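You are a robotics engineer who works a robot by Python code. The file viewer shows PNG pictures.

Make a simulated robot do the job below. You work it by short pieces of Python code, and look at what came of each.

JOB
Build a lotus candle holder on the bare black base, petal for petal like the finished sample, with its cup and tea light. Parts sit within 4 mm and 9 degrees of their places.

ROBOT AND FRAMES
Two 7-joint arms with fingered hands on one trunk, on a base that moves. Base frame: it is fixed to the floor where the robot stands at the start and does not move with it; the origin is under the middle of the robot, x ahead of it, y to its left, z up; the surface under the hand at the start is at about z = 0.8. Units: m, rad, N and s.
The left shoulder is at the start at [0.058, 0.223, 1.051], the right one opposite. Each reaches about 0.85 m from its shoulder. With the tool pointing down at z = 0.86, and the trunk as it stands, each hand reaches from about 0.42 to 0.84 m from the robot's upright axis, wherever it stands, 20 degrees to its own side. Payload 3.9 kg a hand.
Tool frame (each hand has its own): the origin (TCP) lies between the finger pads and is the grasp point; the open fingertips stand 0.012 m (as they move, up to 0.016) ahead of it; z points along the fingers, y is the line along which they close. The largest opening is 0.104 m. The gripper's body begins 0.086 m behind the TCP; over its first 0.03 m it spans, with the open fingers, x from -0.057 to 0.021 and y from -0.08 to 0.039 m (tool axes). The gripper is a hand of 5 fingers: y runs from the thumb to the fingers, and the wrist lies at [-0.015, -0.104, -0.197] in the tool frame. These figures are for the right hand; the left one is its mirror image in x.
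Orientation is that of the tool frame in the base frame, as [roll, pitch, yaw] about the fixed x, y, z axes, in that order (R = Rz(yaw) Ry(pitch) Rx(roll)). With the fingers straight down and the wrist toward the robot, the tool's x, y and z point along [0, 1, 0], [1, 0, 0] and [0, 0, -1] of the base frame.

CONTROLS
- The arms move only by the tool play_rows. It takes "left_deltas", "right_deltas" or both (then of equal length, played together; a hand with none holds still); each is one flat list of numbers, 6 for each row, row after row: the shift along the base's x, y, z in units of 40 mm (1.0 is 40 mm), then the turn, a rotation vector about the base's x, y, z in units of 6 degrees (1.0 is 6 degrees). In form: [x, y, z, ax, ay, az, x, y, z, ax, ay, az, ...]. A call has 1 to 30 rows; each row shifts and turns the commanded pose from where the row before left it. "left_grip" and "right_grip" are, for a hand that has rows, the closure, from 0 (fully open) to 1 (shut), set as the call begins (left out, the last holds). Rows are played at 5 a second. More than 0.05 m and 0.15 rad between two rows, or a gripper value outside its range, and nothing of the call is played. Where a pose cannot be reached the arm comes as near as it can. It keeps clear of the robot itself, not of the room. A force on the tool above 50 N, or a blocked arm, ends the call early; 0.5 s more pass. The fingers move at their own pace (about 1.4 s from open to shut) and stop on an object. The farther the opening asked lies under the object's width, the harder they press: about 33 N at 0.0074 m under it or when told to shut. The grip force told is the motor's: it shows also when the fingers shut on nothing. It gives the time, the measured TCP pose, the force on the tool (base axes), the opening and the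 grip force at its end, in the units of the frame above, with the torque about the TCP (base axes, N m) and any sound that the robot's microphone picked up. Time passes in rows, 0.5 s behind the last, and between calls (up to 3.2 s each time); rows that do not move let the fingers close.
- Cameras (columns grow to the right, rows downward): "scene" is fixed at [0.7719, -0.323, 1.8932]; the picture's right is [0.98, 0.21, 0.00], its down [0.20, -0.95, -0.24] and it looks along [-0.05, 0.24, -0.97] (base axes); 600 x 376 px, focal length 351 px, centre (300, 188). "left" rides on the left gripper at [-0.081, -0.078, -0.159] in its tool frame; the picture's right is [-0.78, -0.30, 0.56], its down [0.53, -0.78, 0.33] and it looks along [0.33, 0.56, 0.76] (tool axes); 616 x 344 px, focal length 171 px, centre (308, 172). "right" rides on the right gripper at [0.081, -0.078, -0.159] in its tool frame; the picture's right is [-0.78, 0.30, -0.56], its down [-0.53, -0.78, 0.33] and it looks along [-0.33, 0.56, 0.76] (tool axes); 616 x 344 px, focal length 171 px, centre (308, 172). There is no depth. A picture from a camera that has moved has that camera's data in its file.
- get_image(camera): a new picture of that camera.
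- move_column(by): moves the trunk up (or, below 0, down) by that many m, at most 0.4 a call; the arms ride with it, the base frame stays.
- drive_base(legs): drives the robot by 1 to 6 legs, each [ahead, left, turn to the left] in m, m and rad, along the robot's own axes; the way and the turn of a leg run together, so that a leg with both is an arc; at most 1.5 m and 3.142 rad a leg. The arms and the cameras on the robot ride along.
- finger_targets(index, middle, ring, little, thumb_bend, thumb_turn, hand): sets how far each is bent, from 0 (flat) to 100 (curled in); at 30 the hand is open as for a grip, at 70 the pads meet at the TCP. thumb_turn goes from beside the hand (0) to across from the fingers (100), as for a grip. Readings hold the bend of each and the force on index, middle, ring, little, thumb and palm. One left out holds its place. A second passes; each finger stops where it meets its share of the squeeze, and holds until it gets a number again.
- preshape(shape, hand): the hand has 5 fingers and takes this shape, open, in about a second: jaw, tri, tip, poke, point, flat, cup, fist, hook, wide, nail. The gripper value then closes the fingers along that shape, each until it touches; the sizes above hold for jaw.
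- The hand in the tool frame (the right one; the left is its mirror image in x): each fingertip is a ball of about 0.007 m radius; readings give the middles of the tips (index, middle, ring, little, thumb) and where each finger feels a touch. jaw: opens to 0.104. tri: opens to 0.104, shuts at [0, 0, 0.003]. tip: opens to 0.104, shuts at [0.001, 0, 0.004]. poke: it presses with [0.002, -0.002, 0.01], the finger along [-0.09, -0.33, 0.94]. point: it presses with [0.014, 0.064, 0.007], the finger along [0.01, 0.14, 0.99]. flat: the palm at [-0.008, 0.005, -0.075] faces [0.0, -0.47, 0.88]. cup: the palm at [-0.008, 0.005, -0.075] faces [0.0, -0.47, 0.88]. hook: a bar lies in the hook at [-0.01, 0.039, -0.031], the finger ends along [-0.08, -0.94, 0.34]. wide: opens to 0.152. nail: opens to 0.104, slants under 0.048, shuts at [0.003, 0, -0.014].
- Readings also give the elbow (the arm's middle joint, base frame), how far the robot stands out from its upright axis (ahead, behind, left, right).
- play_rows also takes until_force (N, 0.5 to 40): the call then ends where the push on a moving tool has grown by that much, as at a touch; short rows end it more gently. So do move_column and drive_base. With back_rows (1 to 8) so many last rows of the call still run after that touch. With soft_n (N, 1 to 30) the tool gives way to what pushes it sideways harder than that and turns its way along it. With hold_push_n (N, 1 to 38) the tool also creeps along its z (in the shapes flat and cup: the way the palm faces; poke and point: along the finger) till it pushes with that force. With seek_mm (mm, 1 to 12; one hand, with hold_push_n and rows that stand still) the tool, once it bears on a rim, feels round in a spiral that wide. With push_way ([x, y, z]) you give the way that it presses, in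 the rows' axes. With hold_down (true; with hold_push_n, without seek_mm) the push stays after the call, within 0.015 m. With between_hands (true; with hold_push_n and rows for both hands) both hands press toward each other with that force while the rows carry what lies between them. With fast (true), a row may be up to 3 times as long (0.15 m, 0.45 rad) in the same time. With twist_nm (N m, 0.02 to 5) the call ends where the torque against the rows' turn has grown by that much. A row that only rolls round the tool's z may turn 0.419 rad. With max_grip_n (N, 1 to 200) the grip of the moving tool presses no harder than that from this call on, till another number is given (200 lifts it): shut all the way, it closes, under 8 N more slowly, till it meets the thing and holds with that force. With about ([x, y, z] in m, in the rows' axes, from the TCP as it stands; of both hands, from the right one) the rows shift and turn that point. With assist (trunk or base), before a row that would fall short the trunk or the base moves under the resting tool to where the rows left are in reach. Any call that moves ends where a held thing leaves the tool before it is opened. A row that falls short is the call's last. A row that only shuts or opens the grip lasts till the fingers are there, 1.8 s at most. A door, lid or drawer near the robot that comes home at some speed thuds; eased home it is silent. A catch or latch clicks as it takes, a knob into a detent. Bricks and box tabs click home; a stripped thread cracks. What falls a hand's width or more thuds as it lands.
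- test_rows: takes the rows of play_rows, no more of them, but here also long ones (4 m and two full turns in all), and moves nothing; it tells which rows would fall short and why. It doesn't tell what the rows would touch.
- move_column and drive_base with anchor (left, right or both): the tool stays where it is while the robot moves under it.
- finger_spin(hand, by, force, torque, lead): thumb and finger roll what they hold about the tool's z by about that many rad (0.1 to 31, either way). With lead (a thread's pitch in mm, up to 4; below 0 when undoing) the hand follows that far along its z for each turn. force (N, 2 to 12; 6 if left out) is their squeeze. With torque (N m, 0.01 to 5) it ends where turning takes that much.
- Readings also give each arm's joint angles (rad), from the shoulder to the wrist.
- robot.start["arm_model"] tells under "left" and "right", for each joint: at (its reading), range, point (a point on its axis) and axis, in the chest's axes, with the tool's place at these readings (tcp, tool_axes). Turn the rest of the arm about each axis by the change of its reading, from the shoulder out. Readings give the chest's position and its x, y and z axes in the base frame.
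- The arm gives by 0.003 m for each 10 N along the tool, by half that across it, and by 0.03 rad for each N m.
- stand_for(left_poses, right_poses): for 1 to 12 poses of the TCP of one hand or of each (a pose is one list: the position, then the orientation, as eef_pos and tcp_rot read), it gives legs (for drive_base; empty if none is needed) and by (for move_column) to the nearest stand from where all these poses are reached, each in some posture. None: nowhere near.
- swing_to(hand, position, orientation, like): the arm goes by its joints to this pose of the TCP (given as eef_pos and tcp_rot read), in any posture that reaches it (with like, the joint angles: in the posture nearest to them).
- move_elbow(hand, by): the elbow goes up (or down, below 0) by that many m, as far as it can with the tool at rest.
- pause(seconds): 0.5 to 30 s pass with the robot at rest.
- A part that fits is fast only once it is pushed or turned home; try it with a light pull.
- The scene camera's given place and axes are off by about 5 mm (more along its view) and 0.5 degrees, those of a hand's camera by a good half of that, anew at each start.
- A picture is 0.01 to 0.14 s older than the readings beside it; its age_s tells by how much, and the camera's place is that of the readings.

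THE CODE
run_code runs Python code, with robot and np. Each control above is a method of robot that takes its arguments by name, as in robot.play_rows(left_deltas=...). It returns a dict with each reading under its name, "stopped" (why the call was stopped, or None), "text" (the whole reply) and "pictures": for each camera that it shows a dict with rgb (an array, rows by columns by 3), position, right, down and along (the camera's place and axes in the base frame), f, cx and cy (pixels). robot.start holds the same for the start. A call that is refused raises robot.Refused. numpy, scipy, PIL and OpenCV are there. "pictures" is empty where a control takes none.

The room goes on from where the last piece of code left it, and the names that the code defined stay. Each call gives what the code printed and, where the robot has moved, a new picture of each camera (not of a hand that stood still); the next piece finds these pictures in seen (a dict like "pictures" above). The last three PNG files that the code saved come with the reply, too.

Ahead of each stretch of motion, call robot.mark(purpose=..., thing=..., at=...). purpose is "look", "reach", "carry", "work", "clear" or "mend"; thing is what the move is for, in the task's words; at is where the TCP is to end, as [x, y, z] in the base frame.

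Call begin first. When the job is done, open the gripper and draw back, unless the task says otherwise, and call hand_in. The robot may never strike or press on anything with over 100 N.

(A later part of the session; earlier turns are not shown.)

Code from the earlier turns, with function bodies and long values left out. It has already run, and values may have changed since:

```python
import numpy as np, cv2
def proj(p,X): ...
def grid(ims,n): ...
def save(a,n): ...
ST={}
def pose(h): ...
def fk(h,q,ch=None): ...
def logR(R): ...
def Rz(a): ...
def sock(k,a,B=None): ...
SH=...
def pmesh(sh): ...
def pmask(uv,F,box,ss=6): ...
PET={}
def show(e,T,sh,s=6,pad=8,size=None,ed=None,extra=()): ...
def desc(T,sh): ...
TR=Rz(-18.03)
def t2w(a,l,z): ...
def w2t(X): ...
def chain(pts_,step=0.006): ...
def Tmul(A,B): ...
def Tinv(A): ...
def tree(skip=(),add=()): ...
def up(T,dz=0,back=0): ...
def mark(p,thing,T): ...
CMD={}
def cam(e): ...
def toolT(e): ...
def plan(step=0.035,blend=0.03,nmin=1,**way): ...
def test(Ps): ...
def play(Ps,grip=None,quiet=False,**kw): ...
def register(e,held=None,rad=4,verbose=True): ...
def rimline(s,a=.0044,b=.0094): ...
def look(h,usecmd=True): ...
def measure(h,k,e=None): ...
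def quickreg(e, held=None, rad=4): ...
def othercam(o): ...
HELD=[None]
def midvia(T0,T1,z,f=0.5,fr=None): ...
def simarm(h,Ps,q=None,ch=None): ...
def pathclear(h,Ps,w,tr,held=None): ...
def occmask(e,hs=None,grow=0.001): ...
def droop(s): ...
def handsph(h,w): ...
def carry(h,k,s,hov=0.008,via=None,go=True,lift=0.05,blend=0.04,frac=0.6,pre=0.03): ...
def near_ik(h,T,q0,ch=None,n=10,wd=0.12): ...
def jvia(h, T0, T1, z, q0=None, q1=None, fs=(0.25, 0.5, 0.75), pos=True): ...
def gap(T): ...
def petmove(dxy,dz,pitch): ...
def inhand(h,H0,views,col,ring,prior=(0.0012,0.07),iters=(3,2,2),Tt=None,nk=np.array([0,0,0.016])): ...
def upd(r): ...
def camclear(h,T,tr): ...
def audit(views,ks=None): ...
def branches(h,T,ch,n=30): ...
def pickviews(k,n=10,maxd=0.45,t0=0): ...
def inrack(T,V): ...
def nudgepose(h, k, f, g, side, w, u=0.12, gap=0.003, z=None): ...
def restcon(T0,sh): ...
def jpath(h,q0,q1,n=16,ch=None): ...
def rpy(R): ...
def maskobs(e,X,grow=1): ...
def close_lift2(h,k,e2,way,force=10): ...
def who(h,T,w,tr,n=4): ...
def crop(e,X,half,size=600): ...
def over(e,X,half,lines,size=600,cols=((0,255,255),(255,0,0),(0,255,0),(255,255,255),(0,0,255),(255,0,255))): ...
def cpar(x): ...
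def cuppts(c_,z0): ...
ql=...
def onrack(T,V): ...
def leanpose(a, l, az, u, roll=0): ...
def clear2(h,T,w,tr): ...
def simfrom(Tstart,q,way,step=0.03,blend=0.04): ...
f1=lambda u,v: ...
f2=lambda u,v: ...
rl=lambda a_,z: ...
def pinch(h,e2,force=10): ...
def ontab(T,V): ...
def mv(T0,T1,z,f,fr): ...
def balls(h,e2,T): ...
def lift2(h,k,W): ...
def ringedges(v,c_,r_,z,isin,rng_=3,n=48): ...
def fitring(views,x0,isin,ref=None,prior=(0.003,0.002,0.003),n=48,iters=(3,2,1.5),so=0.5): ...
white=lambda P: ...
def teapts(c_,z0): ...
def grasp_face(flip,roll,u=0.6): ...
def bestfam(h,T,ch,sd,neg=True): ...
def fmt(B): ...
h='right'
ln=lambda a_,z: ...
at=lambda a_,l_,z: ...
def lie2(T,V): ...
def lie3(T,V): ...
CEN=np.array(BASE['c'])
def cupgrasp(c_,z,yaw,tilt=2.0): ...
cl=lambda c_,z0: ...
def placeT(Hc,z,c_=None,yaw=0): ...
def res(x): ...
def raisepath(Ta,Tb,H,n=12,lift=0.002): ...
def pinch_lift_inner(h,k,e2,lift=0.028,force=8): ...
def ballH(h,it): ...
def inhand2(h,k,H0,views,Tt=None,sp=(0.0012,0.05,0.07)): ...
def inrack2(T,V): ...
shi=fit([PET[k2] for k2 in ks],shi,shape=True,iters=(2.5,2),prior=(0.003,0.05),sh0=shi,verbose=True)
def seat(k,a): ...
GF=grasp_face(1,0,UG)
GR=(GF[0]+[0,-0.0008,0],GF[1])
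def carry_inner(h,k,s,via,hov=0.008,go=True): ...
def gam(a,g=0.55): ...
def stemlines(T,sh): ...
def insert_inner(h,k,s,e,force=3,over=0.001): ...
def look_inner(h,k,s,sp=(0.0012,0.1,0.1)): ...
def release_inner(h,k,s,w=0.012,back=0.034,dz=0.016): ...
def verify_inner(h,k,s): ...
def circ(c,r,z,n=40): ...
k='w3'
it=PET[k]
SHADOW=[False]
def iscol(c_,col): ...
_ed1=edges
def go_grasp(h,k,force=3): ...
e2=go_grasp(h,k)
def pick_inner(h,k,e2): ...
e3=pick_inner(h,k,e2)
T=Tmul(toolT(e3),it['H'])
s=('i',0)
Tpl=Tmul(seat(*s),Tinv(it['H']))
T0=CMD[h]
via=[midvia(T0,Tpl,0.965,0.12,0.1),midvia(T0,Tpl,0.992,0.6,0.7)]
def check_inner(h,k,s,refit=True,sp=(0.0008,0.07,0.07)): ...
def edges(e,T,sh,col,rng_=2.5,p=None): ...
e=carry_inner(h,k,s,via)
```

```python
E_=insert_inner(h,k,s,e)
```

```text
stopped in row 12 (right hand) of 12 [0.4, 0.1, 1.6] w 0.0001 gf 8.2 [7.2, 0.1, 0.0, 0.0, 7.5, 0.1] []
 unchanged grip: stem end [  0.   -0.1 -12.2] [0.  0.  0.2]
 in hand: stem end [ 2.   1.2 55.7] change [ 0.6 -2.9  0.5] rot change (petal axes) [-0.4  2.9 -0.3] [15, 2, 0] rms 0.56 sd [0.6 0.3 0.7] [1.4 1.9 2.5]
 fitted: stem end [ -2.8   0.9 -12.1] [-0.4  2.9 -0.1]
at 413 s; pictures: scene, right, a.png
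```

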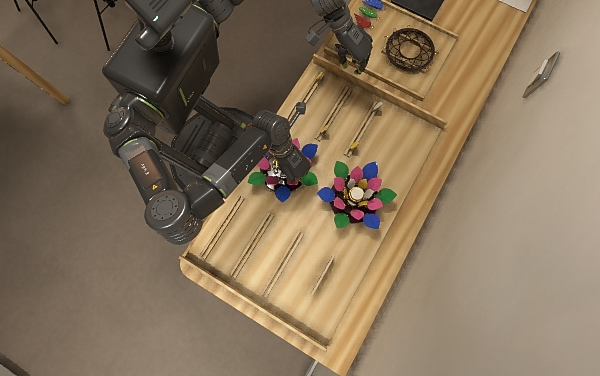

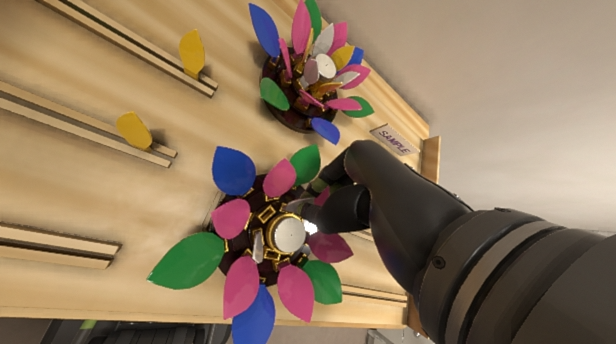

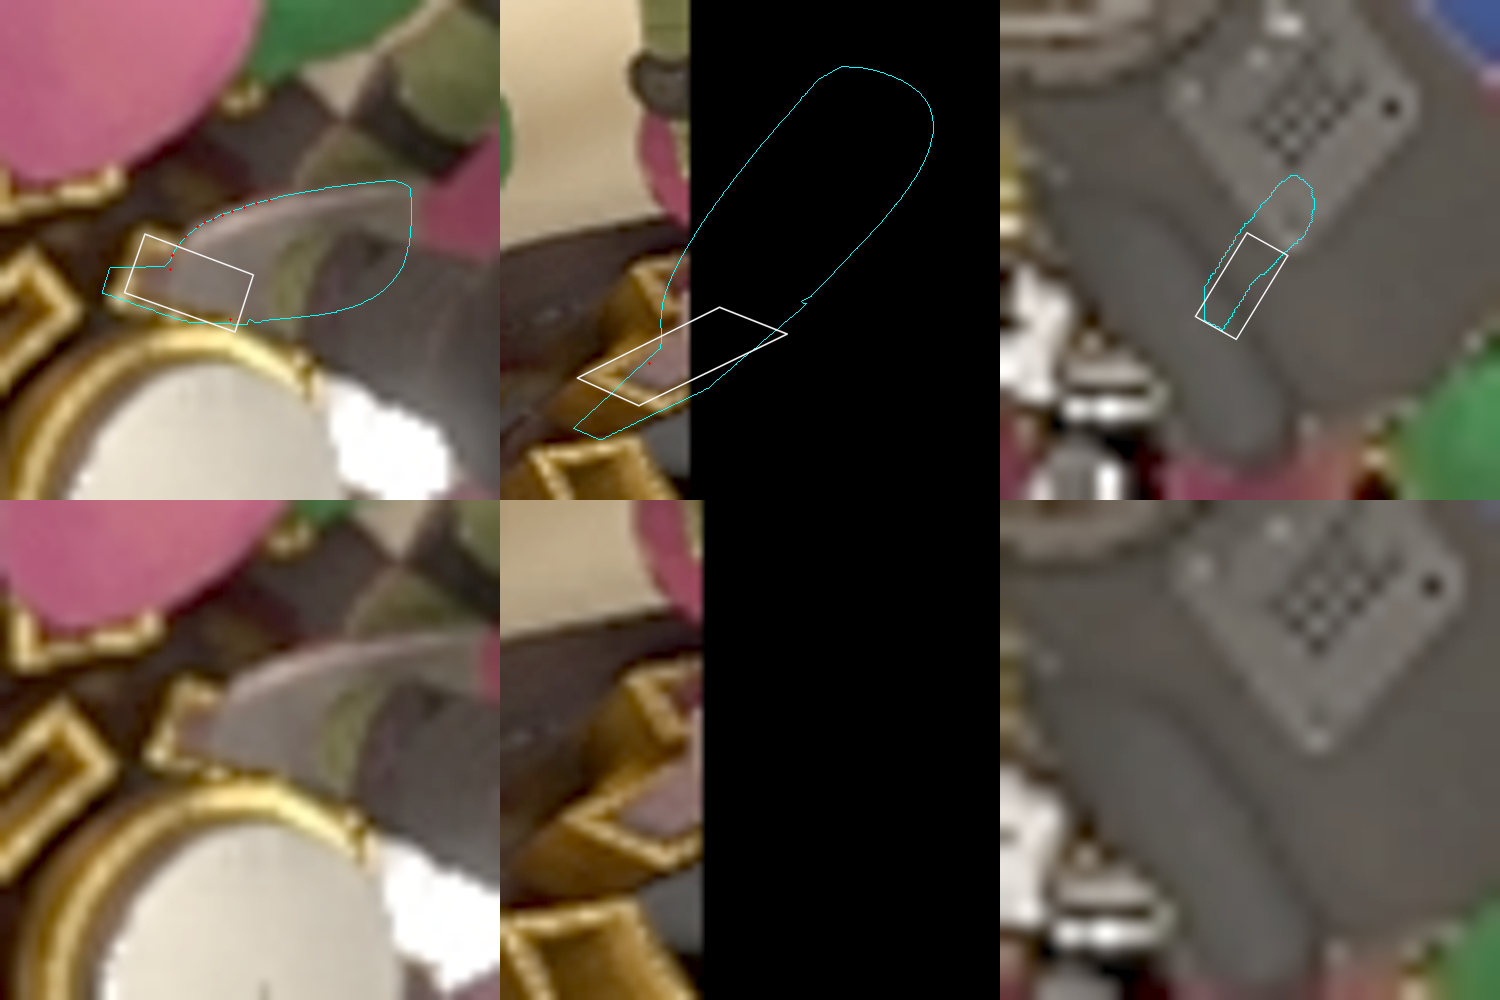

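```python
e=release_inner(h,k,s); audit([e])
```

```text
opened 0.0097 [0.2, 0.6, 0.0] [0.0, 0.0, 0.0, 0.0, 0.0, 0.1]
right t 416.2 stop: None pos [0.6848, -0.0171, 0.9511] F [0.3, -0.9, -0.5] w 0.0097 gf 0.0 ff [0.1, 0.0, 0.1, 0.0, 0.0, 0.0] q [2.196, 0.532, -1.733, 1.887, 1.539, -1.555, 1.56]
    right joints allow a turn about the tool's z of: [1.92, -2.967]
 placed w3 ('i', 0) [ -1.4   0.4 -10.9] [-0.3  3.2 -2. ] [40, 1, 0]
  b1 ('o', 180) stem end [-2.7 -2.8 -7. ] tilt [-3.8  6.2 -0.4] [45]
  b2 ('o', 60) stem end [-0.4 -0.  -9.2] tilt [ 0.1  3.3 -0.1] [53]
  b3 ('o', -60) stem end [ -0.4  -0.  -10.2] tilt [-0.   3.5 -0. ] [0]
  g1 ('o', 120) stem end [ 0.8 -1.  -8.4] tilt [1.  1.1 1.9] [61]
  g2 ('o', 0) stem end [ -0.4   0.  -10.1] tilt [0.8 4.1 1.2] [46]
  g3 ('o', -120) stem end [  0.6  -1.1 -12. ] tilt [-4.4  5.4 -2.8] [49]
  p1 ('m', 90) stem end [-0.4 -0.8 -8.5] tilt [0.1 3.5 1.4] [47]
  p2 ('m', -90) stem end [  4.1   0.1 -12.3] tilt [ 0.3 -4.9  0.9] [57]
  p3 ('m', 150) stem end [ 1.3 -0.7 -5.5] tilt [ 2.4 -0.1  0.4] [60]
  p4 ('m', 30) stem end [ 0.3  0.8 -9.2] tilt [-2.2  2.  -3.3] [49]
  p5 ('m', -150) stem end [ 6.4  3.6 -9.2] tilt [ 5.7 -7.9 -0.9] [35]
  p6 ('m', -30) stem end [ -2.7   1.7 -10.5] tilt [1.  4.2 0.4] [16]
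  w2 ('i', 120) stem end [ -0.8   2.7 -11.2] tilt [2.7 4.9 2.1] [30]
  w3 ('i', 0) stem end [ -1.4   0.3 -11. ] tilt [-0.3  3.2 -2. ] [39]
at 416 s; pictures: scene, right, a.png
```

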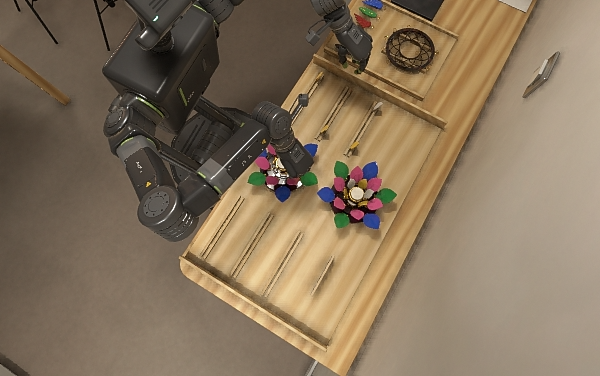

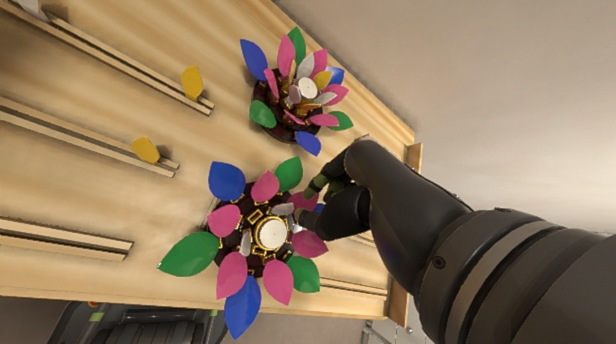

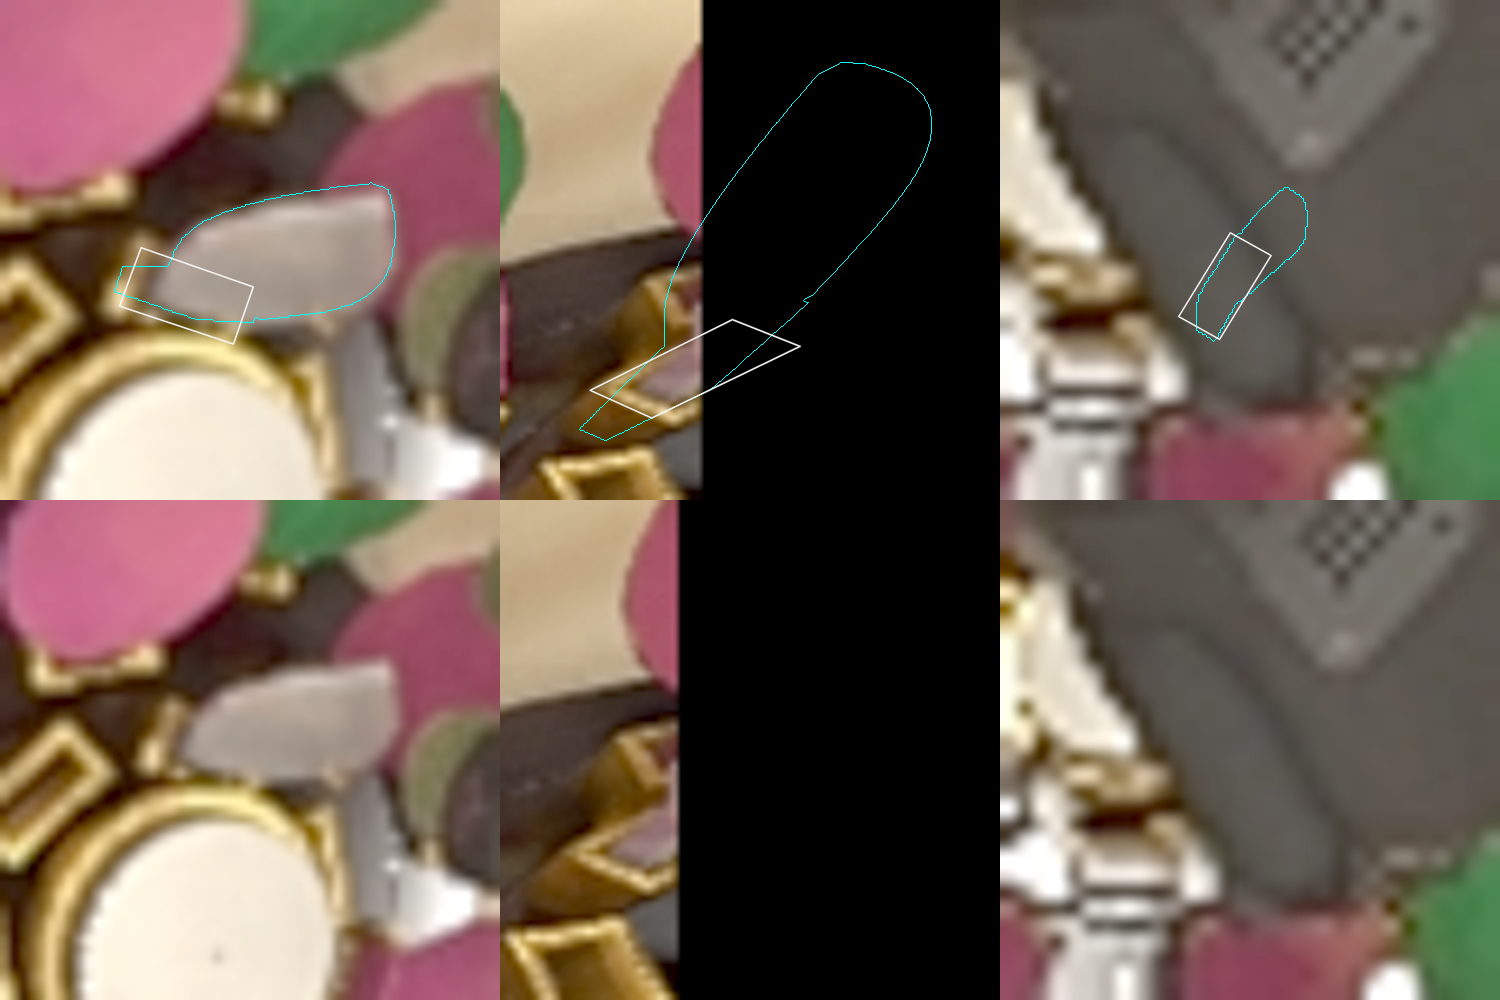

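```python
GL=(GF[0]+np.array([0,0.0008,0]),GF[1]); print(GR[0]-GF[0])
for kk in ('y1','y2','y3','w1'): print(kk,desc(PET[kk]['T'],shi),w2t(PET[kk]['T'][0]),len(PET[kk]['views']))
print(w2t(CMD['left'][0]),np.round(TR.T@CMD['left'][1],2),ST['left_width'])
```

```text
[ 0.     -0.0008  0.    ]
y1 bend [0.84   0.1163 0.8324] dir -17.0 beta 4.5 roll 0.4 zmin 0.8101 stem 0.8101 tip 0.8756 [0.1491 0.1759 0.8103] 14
y2 bend [0.7353 0.1499 0.8324] dir -16.7 beta 3.8 roll 0.4 zmin 0.8100 stem 0.8100 tip 0.8757 [0.0394 0.1755 0.8102] 14
y3 bend [0.68   0.3361 0.8325] dir -17.1 beta 4.9 roll 0.5 zmin 0.8102 stem 0.8102 tip 0.8756 [-0.0712  0.3355  0.8104] 6
w1 bend [0.8891 0.2686 0.8328] dir -17.0 beta 4.8 roll -0.8 zmin 0.8104 stem 0.8104 tip 0.8758 [0.1485 0.3354 0.8106] 4
[0.0411 0.3155 1.0006] [[ 0.  1.  0.]
 [ 1. -0.  0.]
 [ 0.  0. -1.]] 0.024
at 416 s; pictures: none, as the robot has not moved
```

```python
def bodysph(h,T,q,w=0.012):
    Sn=handsph(h,w); X=[np.c_[T[0]+Sn[:,:3]@T[1].T,Sn[:,3]]]; X.append([[*(T[0]+T[1]@np.array([.085 if h=='right' else -.085,-.085,-.169])),0.03]])
    t,R,P_,A=fk(h,q); X.append(np.array(chain([[*P_[1],.06],[*P_[3],.058],[*(P_[3]*.5+P_[5]*.5),.048],[*P_[5],.048]],0.03))); return np.vstack(X)
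def bdist(A,B): return (np.linalg.norm(A[:,None,:3]-B[None,:,:3],axis=2)-A[:,None,3]-B[None,:,3]).min()
LB=[]; q0=np.array(ST['left_joint angles'])
for nm,T in [('y2',Tmul(PET['y2']['T'],GL)),('y1',Tmul(PET['y1']['T'],GL))]+[(a,Tmul(seat('i',a),GL)) for a in(60,-60,-120,180)]:
    if nm==180: Ps=[midvia(Tmul(seat('i',-120),GL),T,T[0][2],f) for f in np.linspace(0,1,6)]; qq=simarm('left',Ps,q=ql)
    else: Ps=[midvia(CMD['left'],T,T[0][2],f) for f in np.linspace(0,1,12)]; qq=simarm('left',Ps,q=q0)
    ql=qq[-1][0]; print(nm,np.round(ql,2),'%.4f'%qq[-1][1],'cam',np.round(w2t(T[0]+T[1]@[-.081,-.078,-.159]),3)); LB.append(bodysph('left',T,ql)); LB.append(bodysph('left',up(T,0.09),simarm('left',[up(T,0.04),up(T,0.09)],q=ql)[-1][0]))
Rd=CMD['left'][1]; res=[]
pr=cam(e); Te=toolT(e); Rc=Te[1].T@np.stack([pr['right'],pr['down'],pr['along']],1); tc=Te[1].T@(pr['position']-Te[0]); occ0=occmask(e,hs=['right'],grow=0.002)
for a in(-0.04,0.02,0.08):
  for l in(-0.2,-0.24,-0.28):
    for z in(0.93,0.97):
      for yaw in(0,20,40,60,80):
        T=(t2w(a,l,z),Rz(yaw)@Rd); C=T[0]+T[1]@tc; Rw=T[1]@Rc; X=(np.r_[CEN,0.88]-C)@Rw; uv=X[:2]/X[2]*171+[308,172]
        if not(50<uv[0]<566 and 45<uv[1]<300) or occ0[max(0,int(uv[1])-40):int(uv[1])+40,max(0,int(uv[0])-40):int(uv[0])+40].max()>0: continue
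        qq=simarm('right',[midvia(CMD['right'],T,z,f) for f in np.linspace(0,1,6)]); B=bodysph('right',T,qq[-1][0])
        res.append((round(min(bdist(B,A) for A in LB),3),a,l,z,yaw,uv.round().tolist(),round(float(np.linalg.norm(X)),2),round(float(np.degrees(np.arcsin((C[2]-0.88)/np.linalg.norm(X))))),np.round(qq[-1][0],1).tolist(),round(qq[-1][1],4)))
for r_ in sorted(res,key=lambda r:-r[7]):
    if r_[0]>0.04: print(r_)
```

```text
1  0.03 -1.68  1.44  1.76 -1.19  0.28] 0.0000 cam [-0.064 -0.051  1.078]
-120 [ 1.96 -0.02 -1.61  1.4   2.03 -1.33 -0.8 ] 0.0000 cam [-0.076  0.03   1.078]
180 [ 1.9  -0.03 -1.53  1.43  2.05 -1.68 -1.74] 0.0000 cam [-0.013  0.08   1.078]
(np.float64(0.05), 0.08, -0.2, 0.97, 20, [103.0, 132.0], 0.29, 59, [2.2, 1.2, -1.7, 2.0, 1.5, -1.2, 0.5], np.float64(0.0001))
(np.float64(0.049), 0.02, -0.2, 0.97, 20, [163.0, 113.0], 0.3, 56, [2.2, 1.4, -1.7, 2.2, 1.5, -1.3, 0.6], np.float64(0.0001))
(np.float64(0.053), 0.02, -0.24, 0.97, 0, [61.0, 125.0], 0.3, 56, [2.3, 1.4, -1.7, 2.2, 1.4, -1.4, 0.9], np.float64(0.0))
(np.float64(0.082), 0.08, -0.2, 0.97, 40, [166.0, 101.0], 0.31, 53, [2.1, 1.2, -1.6, 1.9, 1.7, -1.2, 0.0], np.float64(0.0))
(np.float64(0.066), -0.04, -0.24, 0.97, 0, [117.0, 94.0], 0.32, 52, [2.4, 1.5, -1.7, 2.4, 1.4, -1.5, 0.9], np.float64(0.0001))
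(np.float64(0.079), 0.08, -0.24, 0.97, 20, [74.0, 101.0], 0.31, 52, [2.2, 1.3, -1.7, 1.9, 1.5, -1.2, 0.4], np.float64(0.0001))
(np.float64(0.042), 0.02, -0.2, 0.93, 20, [160.0, 92.0], 0.27, 51, [2.2, 1.4, -1.8, 2.2, 1.4, -1.2, 0.6], np.float64(0.0001))
(np.float64(0.06), -0.04, -0.2, 0.97, 20, [206.0, 100.0], 0.32, 50, [2.3, 1.5, -1.6, 2.4, 1.6, -1.3, 0.7], np.float64(0.0001))
(np.float64(0.062), 0.02, -0.2, 0.97, 40, [214.0, 101.0], 0.33, 50, [2.2, 1.4, -1.6, 2.1, 1.7, -1.2, 0.1], np.float64(0.0002))
(np.float64(0.087), 0.02, -0.24, 0.97, 20, [140.0, 88.0], 0.32, 50, [2.2, 1.5, -1.7, 2.1, 1.6, -1.3, 0.5], np.float64(0.0001))
(np.float64(0.061), 0.08, -0.2, 0.93, 40, [163.0, 78.0], 0.28, 48, [2.1, 1.3, -1.7, 1.9, 1.7, -1.1, 0.0], np.float64(0.0))
(np.float64(0.06), -0.04, -0.24, 0.93, 0, [105.0, 66.0], 0.29, 47, [2.3, 1.6, -1.8, 2.5, 1.3, -1.4, 1.0], np.float64(0.0001))
(np.float64(0.101), -0.04, -0.28, 0.97, 0, [76.0, 69.0], 0.34, 47, [2.4, 1.7, -1.7, 2.4, 1.4, -1.5, 0.8], np.float64(0.0001))
(np.float64(0.08), 0.08, -0.2, 0.97, 60, [219.0, 93.0], 0.34, 47, [2.0, 1.2, -1.6, 1.7, 2.0, -1.2, -0.4], np.float64(0.0))
(np.float64(0.058), 0.08, -0.24, 0.93, 20, [52.0, 72.0], 0.28, 47, [2.1, 1.4, -1.8, 2.0, 1.5, -1.1, 0.4], np.float64(0.0001))
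(np.float64(0.113), 0.08, -0.24, 0.97, 40, [156.0, 75.0], 0.34, 47, [2.1, 1.3, -1.6, 1.8, 1.8, -1.2, -0.1], np.float64(0.0))
(np.float64(0.053), -0.04, -0.2, 0.97, 40, [250.0, 102.0], 0.35, 46, [2.2, 1.5, -1.6, 2.3, 1.8, -1.3, 0.2], np.float64(0.0))
(np.float64(0.099), -0.04, -0.24, 0.97, 20, [187.0, 79.0], 0.34, 46, [2.3, 1.6, -1.6, 2.3, 1.6, -1.4, 0.5], np.float64(0.0001))
(np.float64(0.055), 0.02, -0.2, 0.97, 60, [256.0, 104.0], 0.35, 46, [2.1, 1.4, -1.6, 2.0, 2.0, -1.2, -0.3], np.float64(0.0))
(np.float64(0.125), 0.02, -0.28, 0.97, 20, [116.0, 62.0], 0.35, 46, [2.3, 1.5, -1.7, 2.1, 1.6, -1.3, 0.3], np.float64(0.0001))
(np.float64(0.062), -0.04, -0.2, 0.93, 20, [209.0, 81.0], 0.29, 45, [2.3, 1.5, -1.8, 2.4, 1.4, -1.3, 0.7], np.float64(0.0002))
(np.float64(0.066), 0.02, -0.2, 0.93, 40, [218.0, 83.0], 0.3, 45, [2.1, 1.4, -1.7, 2.1, 1.7, -1.1, 0.1], np.float64(0.0))
(np.float64(0.082), 0.02, -0.24, 0.93, 20, [133.0, 62.0], 0.29, 45, [2.2, 1.5, -1.8, 2.2, 1.5, -1.2, 0.5], np.float64(0.0002))
(np.float64(0.099), 0.02, -0.24, 0.97, 40, [205.0, 80.0], 0.35, 45, [2.2, 1.5, -1.6, 2.0, 1.8, -1.2, -0.0], np.float64(0.0))
(np.float64(0.138), -0.04, -0.28, 0.97, 20, [168.0, 56.0], 0.37, 43, [2.3, 1.7, -1.6, 2.3, 1.6, -1.4, 0.3], np.float64(0.0002))
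(np.float64(0.075), 0.08, -0.2, 0.97, 80, [263.0, 100.0], 0.36, 43, [2.0, 1.1, -1.5, 1.6, 2.1, -1.4, -0.8], np.float64(0.0))
(np.float64(0.117), 0.08, -0.24, 0.97, 60, [220.0, 74.0], 0.37, 43, [2.0, 1.3, -1.6, 1.7, 2.0, -1.3, -0.5], np.float64(0.0))
(np.float64(0.148), 0.08, -0.28, 0.97, 40, [147.0, 51.0], 0.37, 43, [2.1, 1.4, -1.6, 1.7, 1.8, -1.2, -0.2], np.float64(0.0))
(np.float64(0.052), -0.04, -0.2, 0.97, 60, [285.0, 113.0], 0.37, 42, [2.1, 1.5, -1.6, 2.2, 2.0, -1.3, -0.3], np.float64(0.0))
(np.float64(0.092), -0.04, -0.24, 0.97, 40, [242.0, 83.0], 0.37, 42, [2.2, 1.6, -1.6, 2.2, 1.8, -1.3, 0.0], np.float64(0.0))
(np.float64(0.05), 0.02, -0.2, 0.97, 80, [290.0, 116.0], 0.37, 42, [2.0, 1.3, -1.5, 1.8, 2.2, -1.4, -0.7], np.float64(0.0))
(np.float64(0.084), 0.08, -0.2, 0.93, 60, [224.0, 74.0], 0.31, 42, [2.0, 1.2, -1.6, 1.8, 2.0, -1.1, -0.5], np.float64(0.0))
(np.float64(0.097), 0.08, -0.24, 0.93, 40, [152.0, 50.0], 0.31, 42, [2.1, 1.3, -1.7, 1.9, 1.8, -1.1, -0.1], np.float64(0.0))
(np.float64(0.054), -0.04, -0.2, 0.93, 40, [257.0, 86.0], 0.32, 41, [2.2, 1.6, -1.7, 2.3, 1.7, -1.2, 0.2], np.float64(0.0))
(np.float64(0.101), -0.04, -0.24, 0.93, 20, [188.0, 56.0], 0.32, 41, [2.3, 1.7, -1.8, 2.4, 1.5, -1.3, 0.5], np.float64(0.0))
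(np.float64(0.057), 0.02, -0.2, 0.93, 60, [264.0, 89.0], 0.32, 41, [2.1, 1.4, -1.7, 2.0, 1.9, -1.1, -0.4], np.float64(0.0))
(np.float64(0.092), 0.02, -0.24, 0.97, 60, [255.0, 87.0], 0.38, 41, [2.1, 1.4, -1.6, 1.9, 2.0, -1.3, -0.5], np.float64(0.0))
(np.float64(0.137), 0.02, -0.28, 0.97, 40, [197.0, 58.0], 0.38, 41, [2.2, 1.5, -1.6, 2.0, 1.8, -1.3, -0.2], np.float64(0.0))
(np.float64(0.102), 0.02, -0.24, 0.93, 40, [208.0, 58.0], 0.32, 40, [2.1, 1.5, -1.7, 2.1, 1.7, -1.1, -0.0], np.float64(0.0))
(np.float64(0.089), -0.04, -0.24, 0.97, 60, [284.0, 97.0], 0.39, 39, [2.2, 1.6, -1.6, 2.1, 2.0, -1.3, -0.4], np.float64(0.0))
(np.float64(0.131), -0.04, -0.28, 0.97, 40, [234.0, 64.0], 0.4, 39, [2.3, 1.7, -1.6, 2.1, 1.9, -1.3, -0.1], np.float64(0.0))
(np.float64(0.088), 0.02, -0.24, 0.97, 80, [294.0, 103.0], 0.4, 39, [2.0, 1.3, -1.5, 1.7, 2.2, -1.4, -0.8], np.float64(0.0))
(np.float64(0.112), 0.08, -0.24, 0.97, 80, [268.0, 87.0], 0.39, 39, [2.0, 1.2, -1.5, 1.5, 2.2, -1.5, -0.9], np.float64(0.0))
(np.float64(0.153), 0.08, -0.28, 0.97, 60, [221.0, 57.0], 0.4, 39, [2.0, 1.3, -1.6, 1.6, 2.1, -1.3, -0.7], np.float64(0.0))
(np.float64(0.05), -0.04, -0.2, 0.93, 60, [295.0, 100.0], 0.34, 38, [2.1, 1.5, -1.7, 2.2, 1.9, -1.2, -0.3], np.float64(0.0))
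(np.float64(0.13), 0.02, -0.28, 0.97, 60, [255.0, 71.0], 0.41, 38, [2.1, 1.5, -1.6, 1.8, 2.1, -1.3, -0.6], np.float64(0.0))
(np.float64(0.077), 0.08, -0.2, 0.93, 80, [271.0, 84.0], 0.34, 38, [1.9, 1.2, -1.6, 1.6, 2.1, -1.3, -0.9], np.float64(0.0))
(np.float64(0.12), 0.08, -0.24, 0.93, 60, [224.0, 54.0], 0.34, 38, [2.0, 1.3, -1.7, 1.7, 2.0, -1.2, -0.6], np.float64(0.0))
(np.float64(0.093), -0.04, -0.24, 0.93, 40, [248.0, 65.0], 0.34, 37, [2.2, 1.7, -1.7, 2.3, 1.7, -1.2, 0.0], np.float64(0.0))
(np.float64(0.05), 0.02, -0.2, 0.93, 80, [300.0, 104.0], 0.34, 37, [2.0, 1.3, -1.6, 1.8, 2.1, -1.3, -0.8], np.float64(0.0))
(np.float64(0.093), 0.02, -0.24, 0.93, 60, [263.0, 70.0], 0.35, 37, [2.1, 1.5, -1.7, 1.9, 2.0, -1.2, -0.5], np.float64(0.0))
(np.float64(0.128), -0.04, -0.28, 0.97, 60, [282.0, 82.0], 0.42, 36, [2.2, 1.6, -1.6, 2.0, 2.1, -1.4, -0.5], np.float64(0.0))
(np.float64(0.147), 0.08, -0.28, 0.97, 80, [274.0, 75.0], 0.42, 36, [2.0, 1.2, -1.5, 1.4, 2.2, -1.5, -1.0], np.float64(0.0))
(np.float64(0.127), 0.02, -0.28, 0.97, 80, [297.0, 92.0], 0.43, 35, [2.0, 1.4, -1.6, 1.7, 2.2, -1.5, -0.9], np.float64(0.0))
(np.float64(0.114), 0.08, -0.24, 0.93, 80, [277.0, 71.0], 0.37, 35, [1.9, 1.2, -1.6, 1.5, 2.2, -1.4, -1.0], np.float64(0.0))
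(np.float64(0.089), -0.04, -0.24, 0.93, 60, [293.0, 83.0], 0.37, 34, [2.1, 1.6, -1.7, 2.1, 2.0, -1.2, -0.4], np.float64(0.0))
(np.float64(0.088), 0.02, -0.24, 0.93, 80, [304.0, 90.0], 0.38, 34, [2.0, 1.4, -1.6, 1.8, 2.2, -1.3, -0.9], np.float64(0.0))
(np.float64(0.132), 0.02, -0.28, 0.93, 60, [262.0, 54.0], 0.38, 33, [2.1, 1.5, -1.7, 1.8, 2.0, -1.2, -0.6], np.float64(0.0))
(np.float64(0.129), -0.04, -0.28, 0.93, 60, [291.0, 68.0], 0.4, 31, [2.2, 1.7, -1.7, 2.0, 2.0, -1.3, -0.6], np.float64(0.0))
(np.float64(0.127), 0.02, -0.28, 0.93, 80, [307.0, 79.0], 0.41, 31, [2.0, 1.4, -1.7, 1.7, 2.2, -1.4, -1.0], np.float64(0.0))
(np.float64(0.148), 0.08, -0.28, 0.93, 80, [282.0, 59.0], 0.4, 31, [2.0, 1.2, -1.6, 1.5, 2.2, -1.4, -1.1], np.float64(0.0))
(np.float64(0.128), -0.04, -0.28, 0.93, 80, [329.0, 95.0], 0.42, 30, [2.1, 1.6, -1.7, 1.9, 2.2, -1.4, -0.9], np.float64(0.0))
at 416 s; pictures: none, as the robot has not moved
```

```python
h='left'; k='y2'; it=PET[k]
for kk in('y1','y2','y3','w1'): PET[kk]['G']=GL; PET[kk]['nk']=GF[0]+0.0035*GF[1][:,2]
TRr=(t2w(0.06,-0.225,0.98),Rz(25)@Rd); Tg=Tmul(it['T'],GL); Tpre=up(Tg,0,0.04)
Ps=plan(blend=0.035,right=[midvia(CMD['right'],TRr,0.985,0.15,0.05),TRr],left=[midvia(CMD['left'],Tpre,0.975,0.6,0.7),up(Tg,0.01,0.06),Tpre]); print(len(Ps['left']),test(Ps)); tr=tree([])
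print(pathclear('left',Ps['left'],0.018,tr)); print(pathclear('right',Ps['right'],0.012,tr))
ql=simarm('left',Ps['left']); qr=simarm('right',Ps['right']); print([round(bdist(bodysph('left',A,a[0]),bodysph('right',B,b[0])),3) for A,a,B,b in zip(Ps['left'],ql,Ps['right'],qr)])
```

```text
10 every row is in reach
hand 138 140 130 109 89 69 52 36 23 20 (y2)
  arm min 199 end 199 q [2.1, 0.48, -1.84, 1.64, 1.65, -1.34, 1.08] elbow z 1.151
hand 32 53 67 75 82 96 109 127 139 143 (w3)
  arm min 214 end 214 q [2.19, 1.34, -1.66, 1.99, 1.61, -1.23, 0.34] elbow z 1.091
[np.float64(0.086), np.float64(0.078), np.float64(0.078), np.float64(0.093), np.float64(0.115), np.float64(0.142), np.float64(0.172), np.float64(0.207), np.float64(0.231), np.float64(0.24)]
at 416 s; pictures: scene
```

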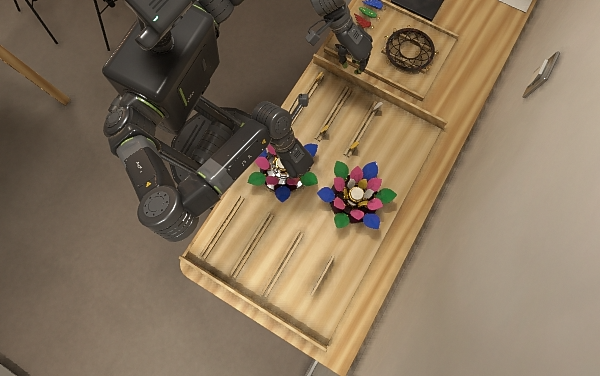

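```python
mark('reach','yellow petal',Tg); r=play(Ps,grip={'left':0.018})
if not r['stopped']:
    e=measure(h,k); print(w2t(it['T'][0])); T=it['T']; er=othercam('right'); es=look('scene')
    save(np.hstack([show(x_,T,shi,size=500,pad=12,ed=edges(x_,T,shi,it['col'])) for x_ in (e,er,es)]),'a.png')
```

```text
right t 419.4 stop: None pos [0.6309, -0.2347, 0.9811] F [-0.1, 0.5, -0.7] w 0.0097 gf 0.1 ff [0.1, 0.0, 0.0, 0.0, 0.1, 0.0] q [2.203, 1.33, -1.66, 2.002, 1.604, -1.239, 0.361]
left t 419.4 stop: None pos [0.7628, 0.1433, 0.9004] F [0.4, -0.7, -0.4] w 0.0176 gf 0.0 ff [0.0, 0.0, 0.0, 0.0, 0.0, 0.0] q [2.105, 0.483, -1.841, 1.639, 1.656, -1.333, 1.072]
    left joints allow a turn about the tool's z of: [2.269, -1.745] | right joints allow a turn about the tool's z of: [2.793, -2.967]
   err mm [1.3 2.  1.1] deg [ 0.   -0.14 -0.07]
   err mm [ 2.7  0.4 -1.1] deg [0.01 0.16 0.16]
 socks 1 [1.]
 was bend [0.7353 0.1499 0.8324] dir -16.7 beta 3.8 roll 0.4 zmin 0.8100 stem 0.8100 tip 0.8757
 now bend [0.7351 0.15   0.8325] dir -17.2 beta 3.9 roll 0.3 zmin 0.8101 stem 0.8101 tip 0.8758 [54, 51, 43, 38, 54, 55, 27, 15, 54, 55, 42, 55, 57, 55, 6] [0.2 0.2 0.2]
[0.0391 0.1755 0.8103]
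at 419 s; pictures: scene, right, left, a.png
```

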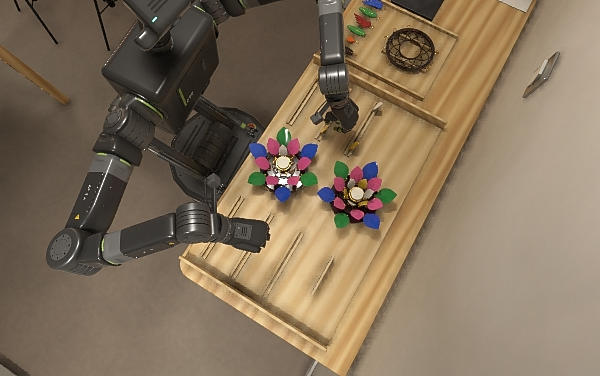

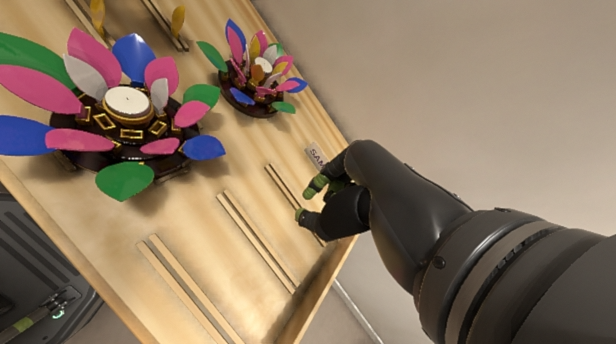

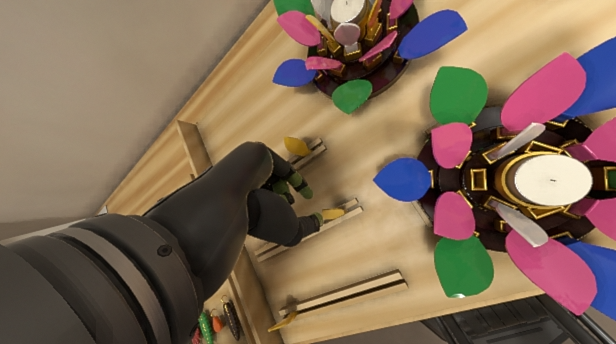

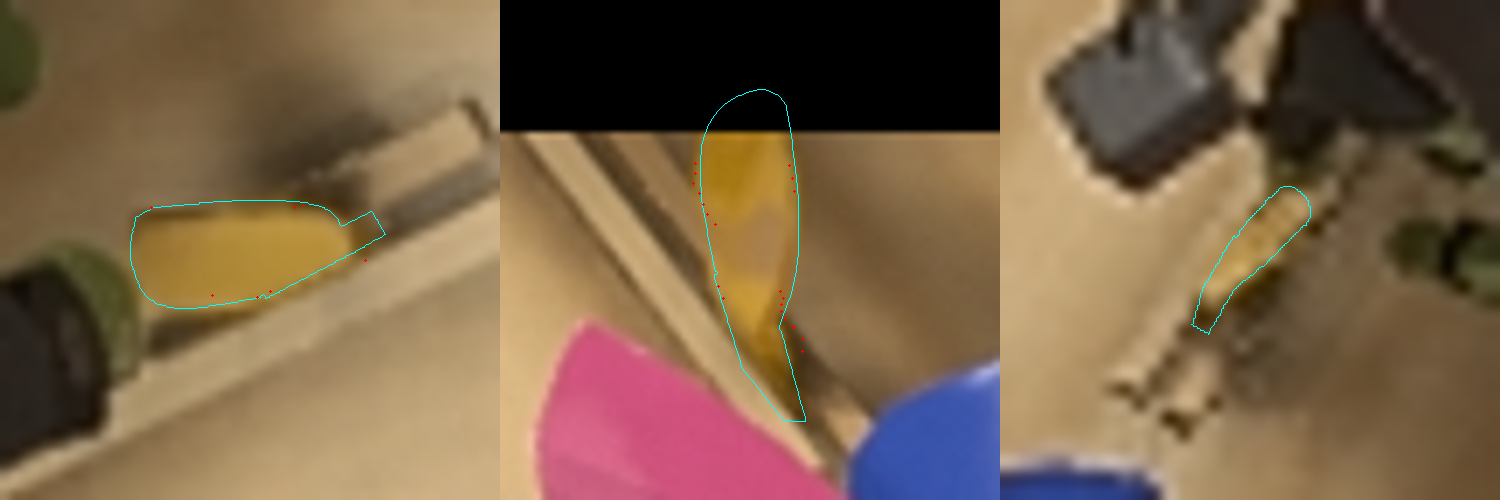

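```python
settle_=None
el=look('left'); er=look('right'); es=look('scene')
for x_ in(el,er): register(x_)
views=[el,er,es,PET['w3']['views'][0],PET['w2']['views'][0]]
audit(views)
def outl(e,size=900,half=None,X=None,Tk='T'):
    X=np.r_[CEN,0.88] if X is None else X; p=cam(e); half=half or int(0.14*p['f']/((X-p['position'])@p['along'])); a,box,k_=crop(e,X,half,size)
    for kk,it_ in PET.items():
        if it_.get('placed'):
            T=droop(it_['placed']); V,F=pmesh(SH[it_['ring']]); uv=proj(p,T[0]+V@T[1].T); m=cv2.resize(pmask(uv,F,box,4),(size,size),interpolation=cv2.INTER_AREA); cs,_=cv2.findContours((m>127).astype(np.uint8),cv2.RETR_LIST,cv2.CHAIN_APPROX_NONE); cv2.drawContours(a,cs,-1,(0,255,255),1)
    return a
save(np.hstack([outl(el,800,150),outl(er,800,130)]),'a.png')
```

```text
 socks 1 [1.]
rms 0.64 base [ 0.6416 -0.0036] -18.04 [0.066  0.0456 0.0285] [0.8391 0.8491 0.859 ] sd [0.0002 0.0002 0.0003]
 mounts [-0.0821 -0.0766 -0.159 ] [ 0.0817 -0.0785 -0.159 ]
 tool corr mm [(0.3, 0.2, -0.4), (0.3, 0.1, -0.0), (0.5, -0.2, 0.2), (0.3, 0.2, -0.0), (0.0, -0.4, 0.1), (0.4, 0.0, 0.0)]
 socks 3 [0.1 0.  0.1]
  b1 ('o', 180) stem end [ -0.7  -0.1 -10.1] tilt [-0.9  3.7 -0.8] [15, 21, 35, 45, 52]
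  b2 ('o', 60) stem end [-0.9  0.7 -8.2] tilt [ 0.9  4.2 -0.2] [53, 39, 43, 55, 4]
  b3 ('o', -60) stem end [-0.4  0.6 -9.3] tilt [1.6 2.5 1.1] [17, 53, 28, 0, 42]
  g1 ('o', 120) stem end [ 0.5  0.4 -9.2] tilt [0.3 2.5 0.3] [50, 17, 38, 59, 46]
  g2 ('o', 0) stem end [-0.3 -0.7 -9.7] tilt [-1.5  3.2 -0.3] [55, 36, 30, 46, 33]
  g3 ('o', -120) stem end [-0.5 -0.1 -9.6] tilt [-0.9  2.9 -0.9] [1, 53, 32, 48, 56]
  p1 ('m', 90) stem end [-1.8 -1.2 -9.5] tilt [0.2 4.8 2.6] [45, 39, 36, 49, 16]
  p2 ('m', -90) stem end [  0.4   0.3 -11.9] tilt [0.5 0.8 0.1] [23, 10, 10, 48, 59]
  p3 ('m', 150) stem end [  0.    0.  -10.6] tilt [-0.3  2.5 -0.3] [42, 31, 29, 56, 38]
  p4 ('m', 30) stem end [ -1.5   0.4 -10.6] tilt [-1.3  4.2 -2.3] [36, 46, 28, 55, 35]
  p5 ('m', -150) stem end [ -0.8  -0.9 -11. ] tilt [-1.   3.5 -1.1] [18, 44, 31, 40, 29]
  p6 ('m', -30) stem end [ -0.2   0.4 -10.9] tilt [-0.1  2.1 -0.5] [62, 34, 14, 16, 53]
  w2 ('i', 120) stem end [-0.7  0.4 -9.8] tilt [0.1 4.6 0.2] [50, 51, 20, 30, 29]
  w3 ('i', 0) stem end [ -1.2   0.5 -10.1] tilt [-0.1  2.4  2. ] [26, 43, 5, 38, 1]
at 419 s; pictures: a.png
```

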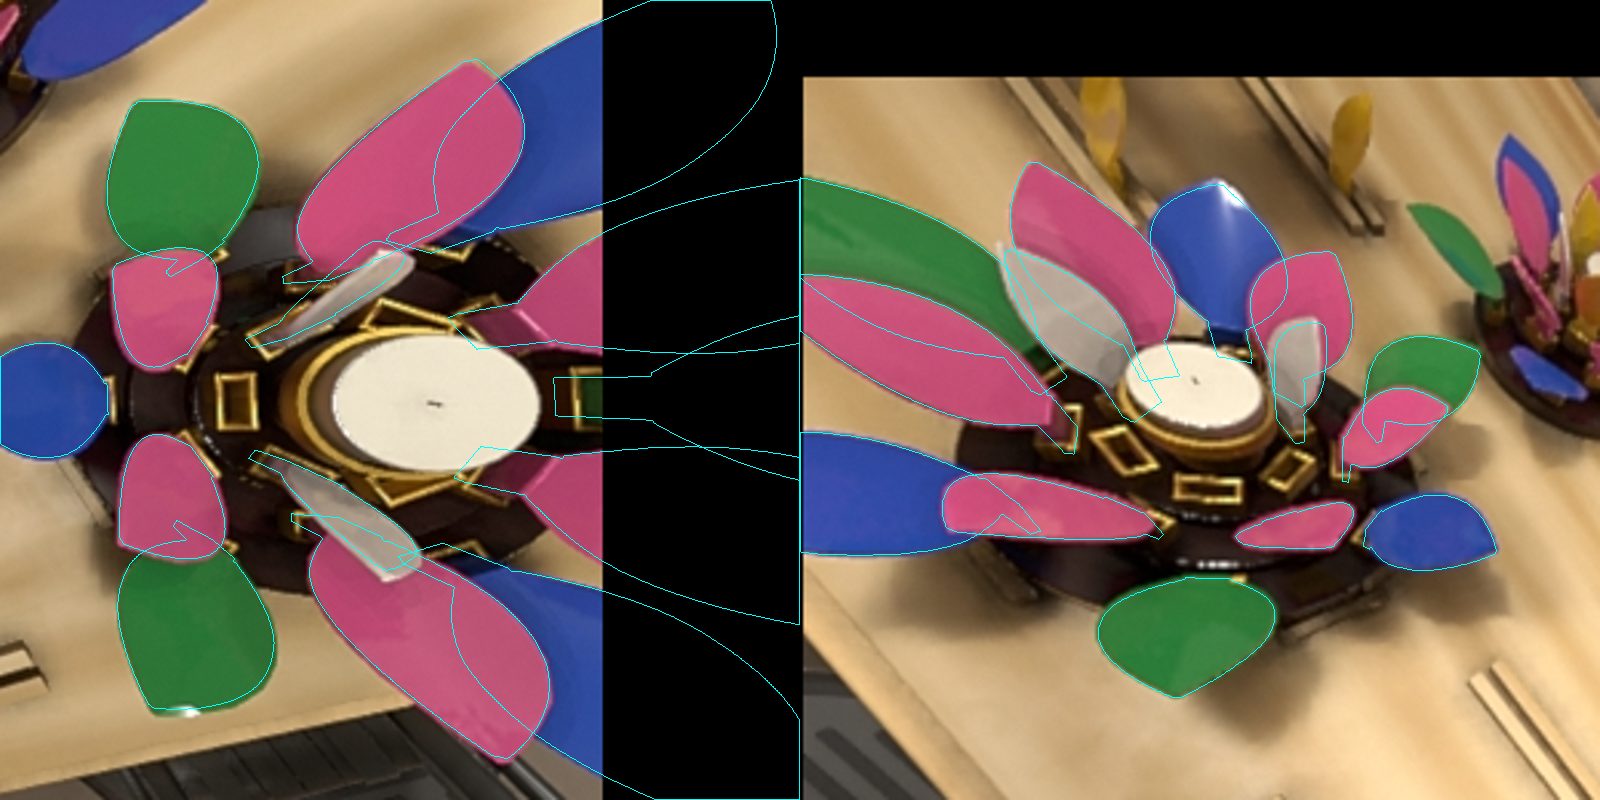

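```python
e2=go_grasp(h,k)
rgb=cam(e2)['rgb']; T=it['T']; c_=proj(cam(e2),T[0]+T[1]@[0.003,0,0.03]); x0,y0=int(c_[0]),int(c_[1])
for y in range(y0-10,y0+11): print(y,' '.join('%3d,%3d,%3d|'%tuple(int(v) for v in rgb[y,x]) for x in range(x0-4,x0+9,3)))
```

```text
left t 421.6 stop: None pos [0.7488, 0.1467, 0.863] F [0.5, 0.1, 0.1] w 0.0176 gf 0.1 ff [0.0, 0.1, 0.0, 0.0, 0.0, 0.0] q [2.053, 0.508, -1.869, 1.723, 1.581, -1.283, 1.136]
    left joints allow a turn about the tool's z of: [2.269, -1.92]
   err mm [ 3.2 -0.8 -1.5] deg [ 0.1   0.2  -0.02]
 ball centres in petal [[24.8, 1.7, 46.1], [-6.6, 2.2, 56.9]]
198  84, 68, 43|  76, 60, 38|  68, 53, 33|  68, 54, 34|  59, 45, 24|
199  86, 69, 45|  74, 57, 35|  70, 55, 35|  63, 49, 30|  76, 59, 36|
200  87, 68, 42|  79, 62, 38|  73, 57, 36|  70, 54, 34|  83, 64, 41|
201  88, 66, 33|  81, 62, 32|  73, 54, 28|  79, 59, 36|  82, 63, 41|
202 108, 82, 38| 100, 76, 35|  88, 65, 27|  73, 49, 16|  74, 55, 32|
203 122, 91, 39| 122, 93, 42| 123, 93, 42| 110, 79, 33|  67, 47, 20|
204 130, 96, 43| 131, 98, 44| 145,110, 51| 154,116, 58|  76, 52, 17|
205 135, 99, 46| 131, 96, 42| 149,112, 51| 154,115, 52| 115, 85, 39|
206 135, 99, 46| 131, 96, 41| 150,112, 51| 153,113, 50| 139,104, 49|
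207 129, 94, 41| 136,101, 46| 150,111, 51| 151,110, 48| 146,109, 49|
208 129, 93, 40| 130, 94, 39| 149,110, 50| 150,110, 48| 148,110, 49|
209 132, 96, 42| 131, 95, 39| 148,108, 48| 148,109, 47| 147,111, 54|
210 133, 97, 44| 135, 98, 42| 146,106, 47| 146,108, 49| 131, 98, 49|
211 128, 97, 46| 138,101, 44| 142,103, 45| 134,100, 47| 118, 91, 51|
212 110, 89, 41| 131, 96, 41| 135, 98, 44| 109, 80, 37| 137,113, 80|
213  84, 73, 28| 130,101, 49| 123, 91, 44| 115, 91, 56| 137,114, 84|
214  75, 70, 28| 120, 99, 51| 122, 95, 54| 135,114, 82| 139,117, 87|
215  75, 73, 32|  98, 85, 41| 131,108, 72| 138,117, 85| 144,120, 90|
216  78, 77, 36|  88, 80, 36| 143,121, 87| 141,119, 88| 146,122, 90|
217  83, 81, 42|  83, 77, 33| 147,125, 91| 145,122, 91| 146,122, 89|
218  80, 76, 42|  79, 74, 30| 149,127, 92| 147,123, 91| 143,118, 85|
at 422 s; pictures: scene, left, a.png
```

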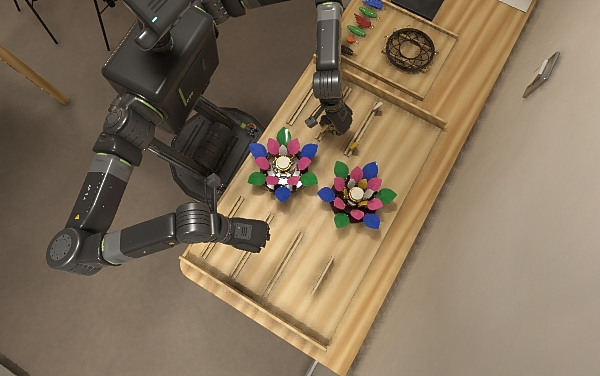

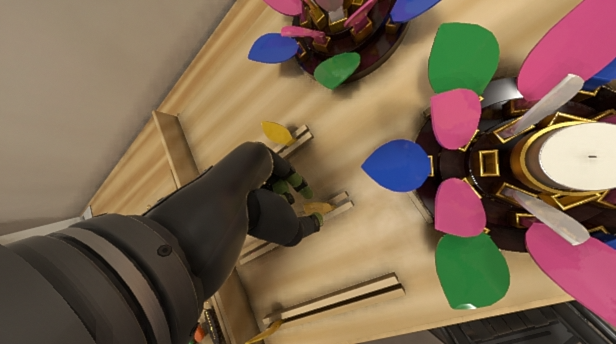

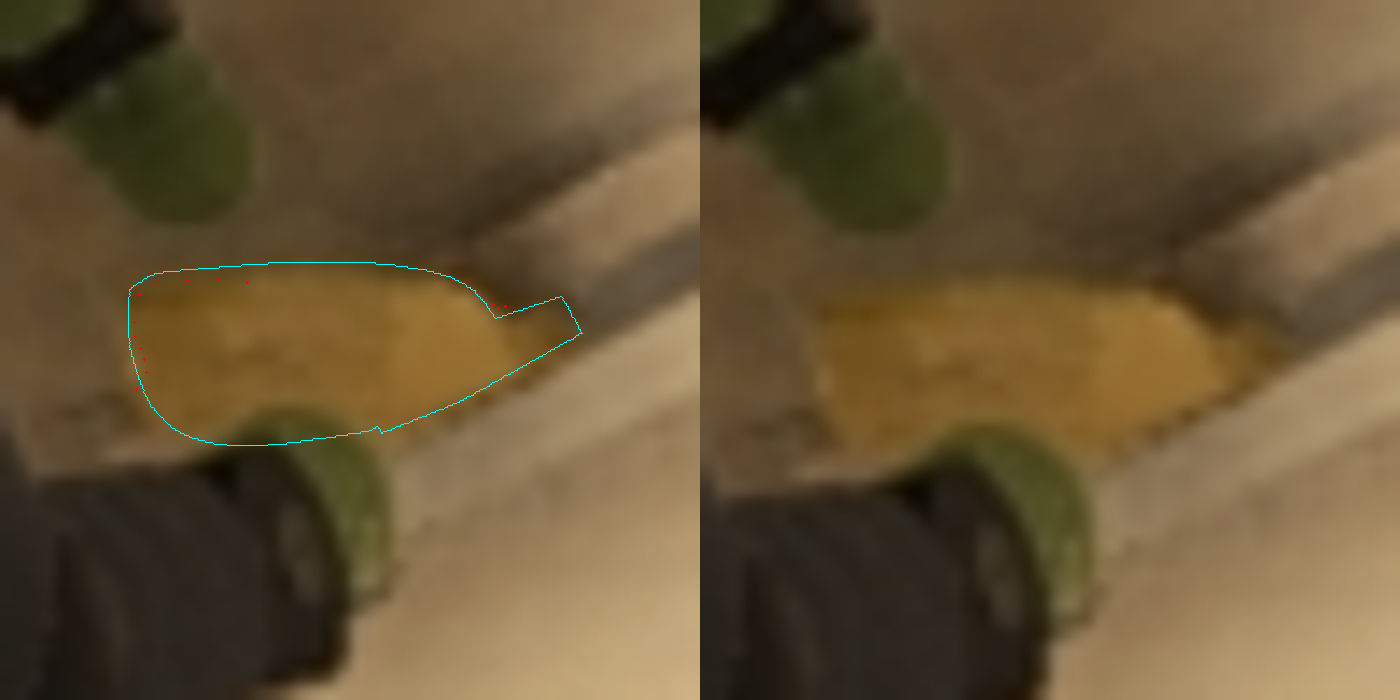

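```python
print(np.round((toolT(e2)[0]-CMD[h][0])*1000,1),np.round((pose(h)[0]-CMD[h][0])*1000,1),np.round((fk(h,np.array(ST[h+'_joint angles']))[0]-CMD[h][0])*1000,1))
n_=quickreg(e2); print(n_,np.round((toolT(e2)[0]-CMD[h][0])*1000,1))
```

```text
[ 2.3  0.4 -0.4] [ 3.2 -0.8 -1.5] [1.8 1.4 1. ]
0 [ 2.3  0.4 -0.4]
at 422 s; pictures: none, as the robot has not moved
```

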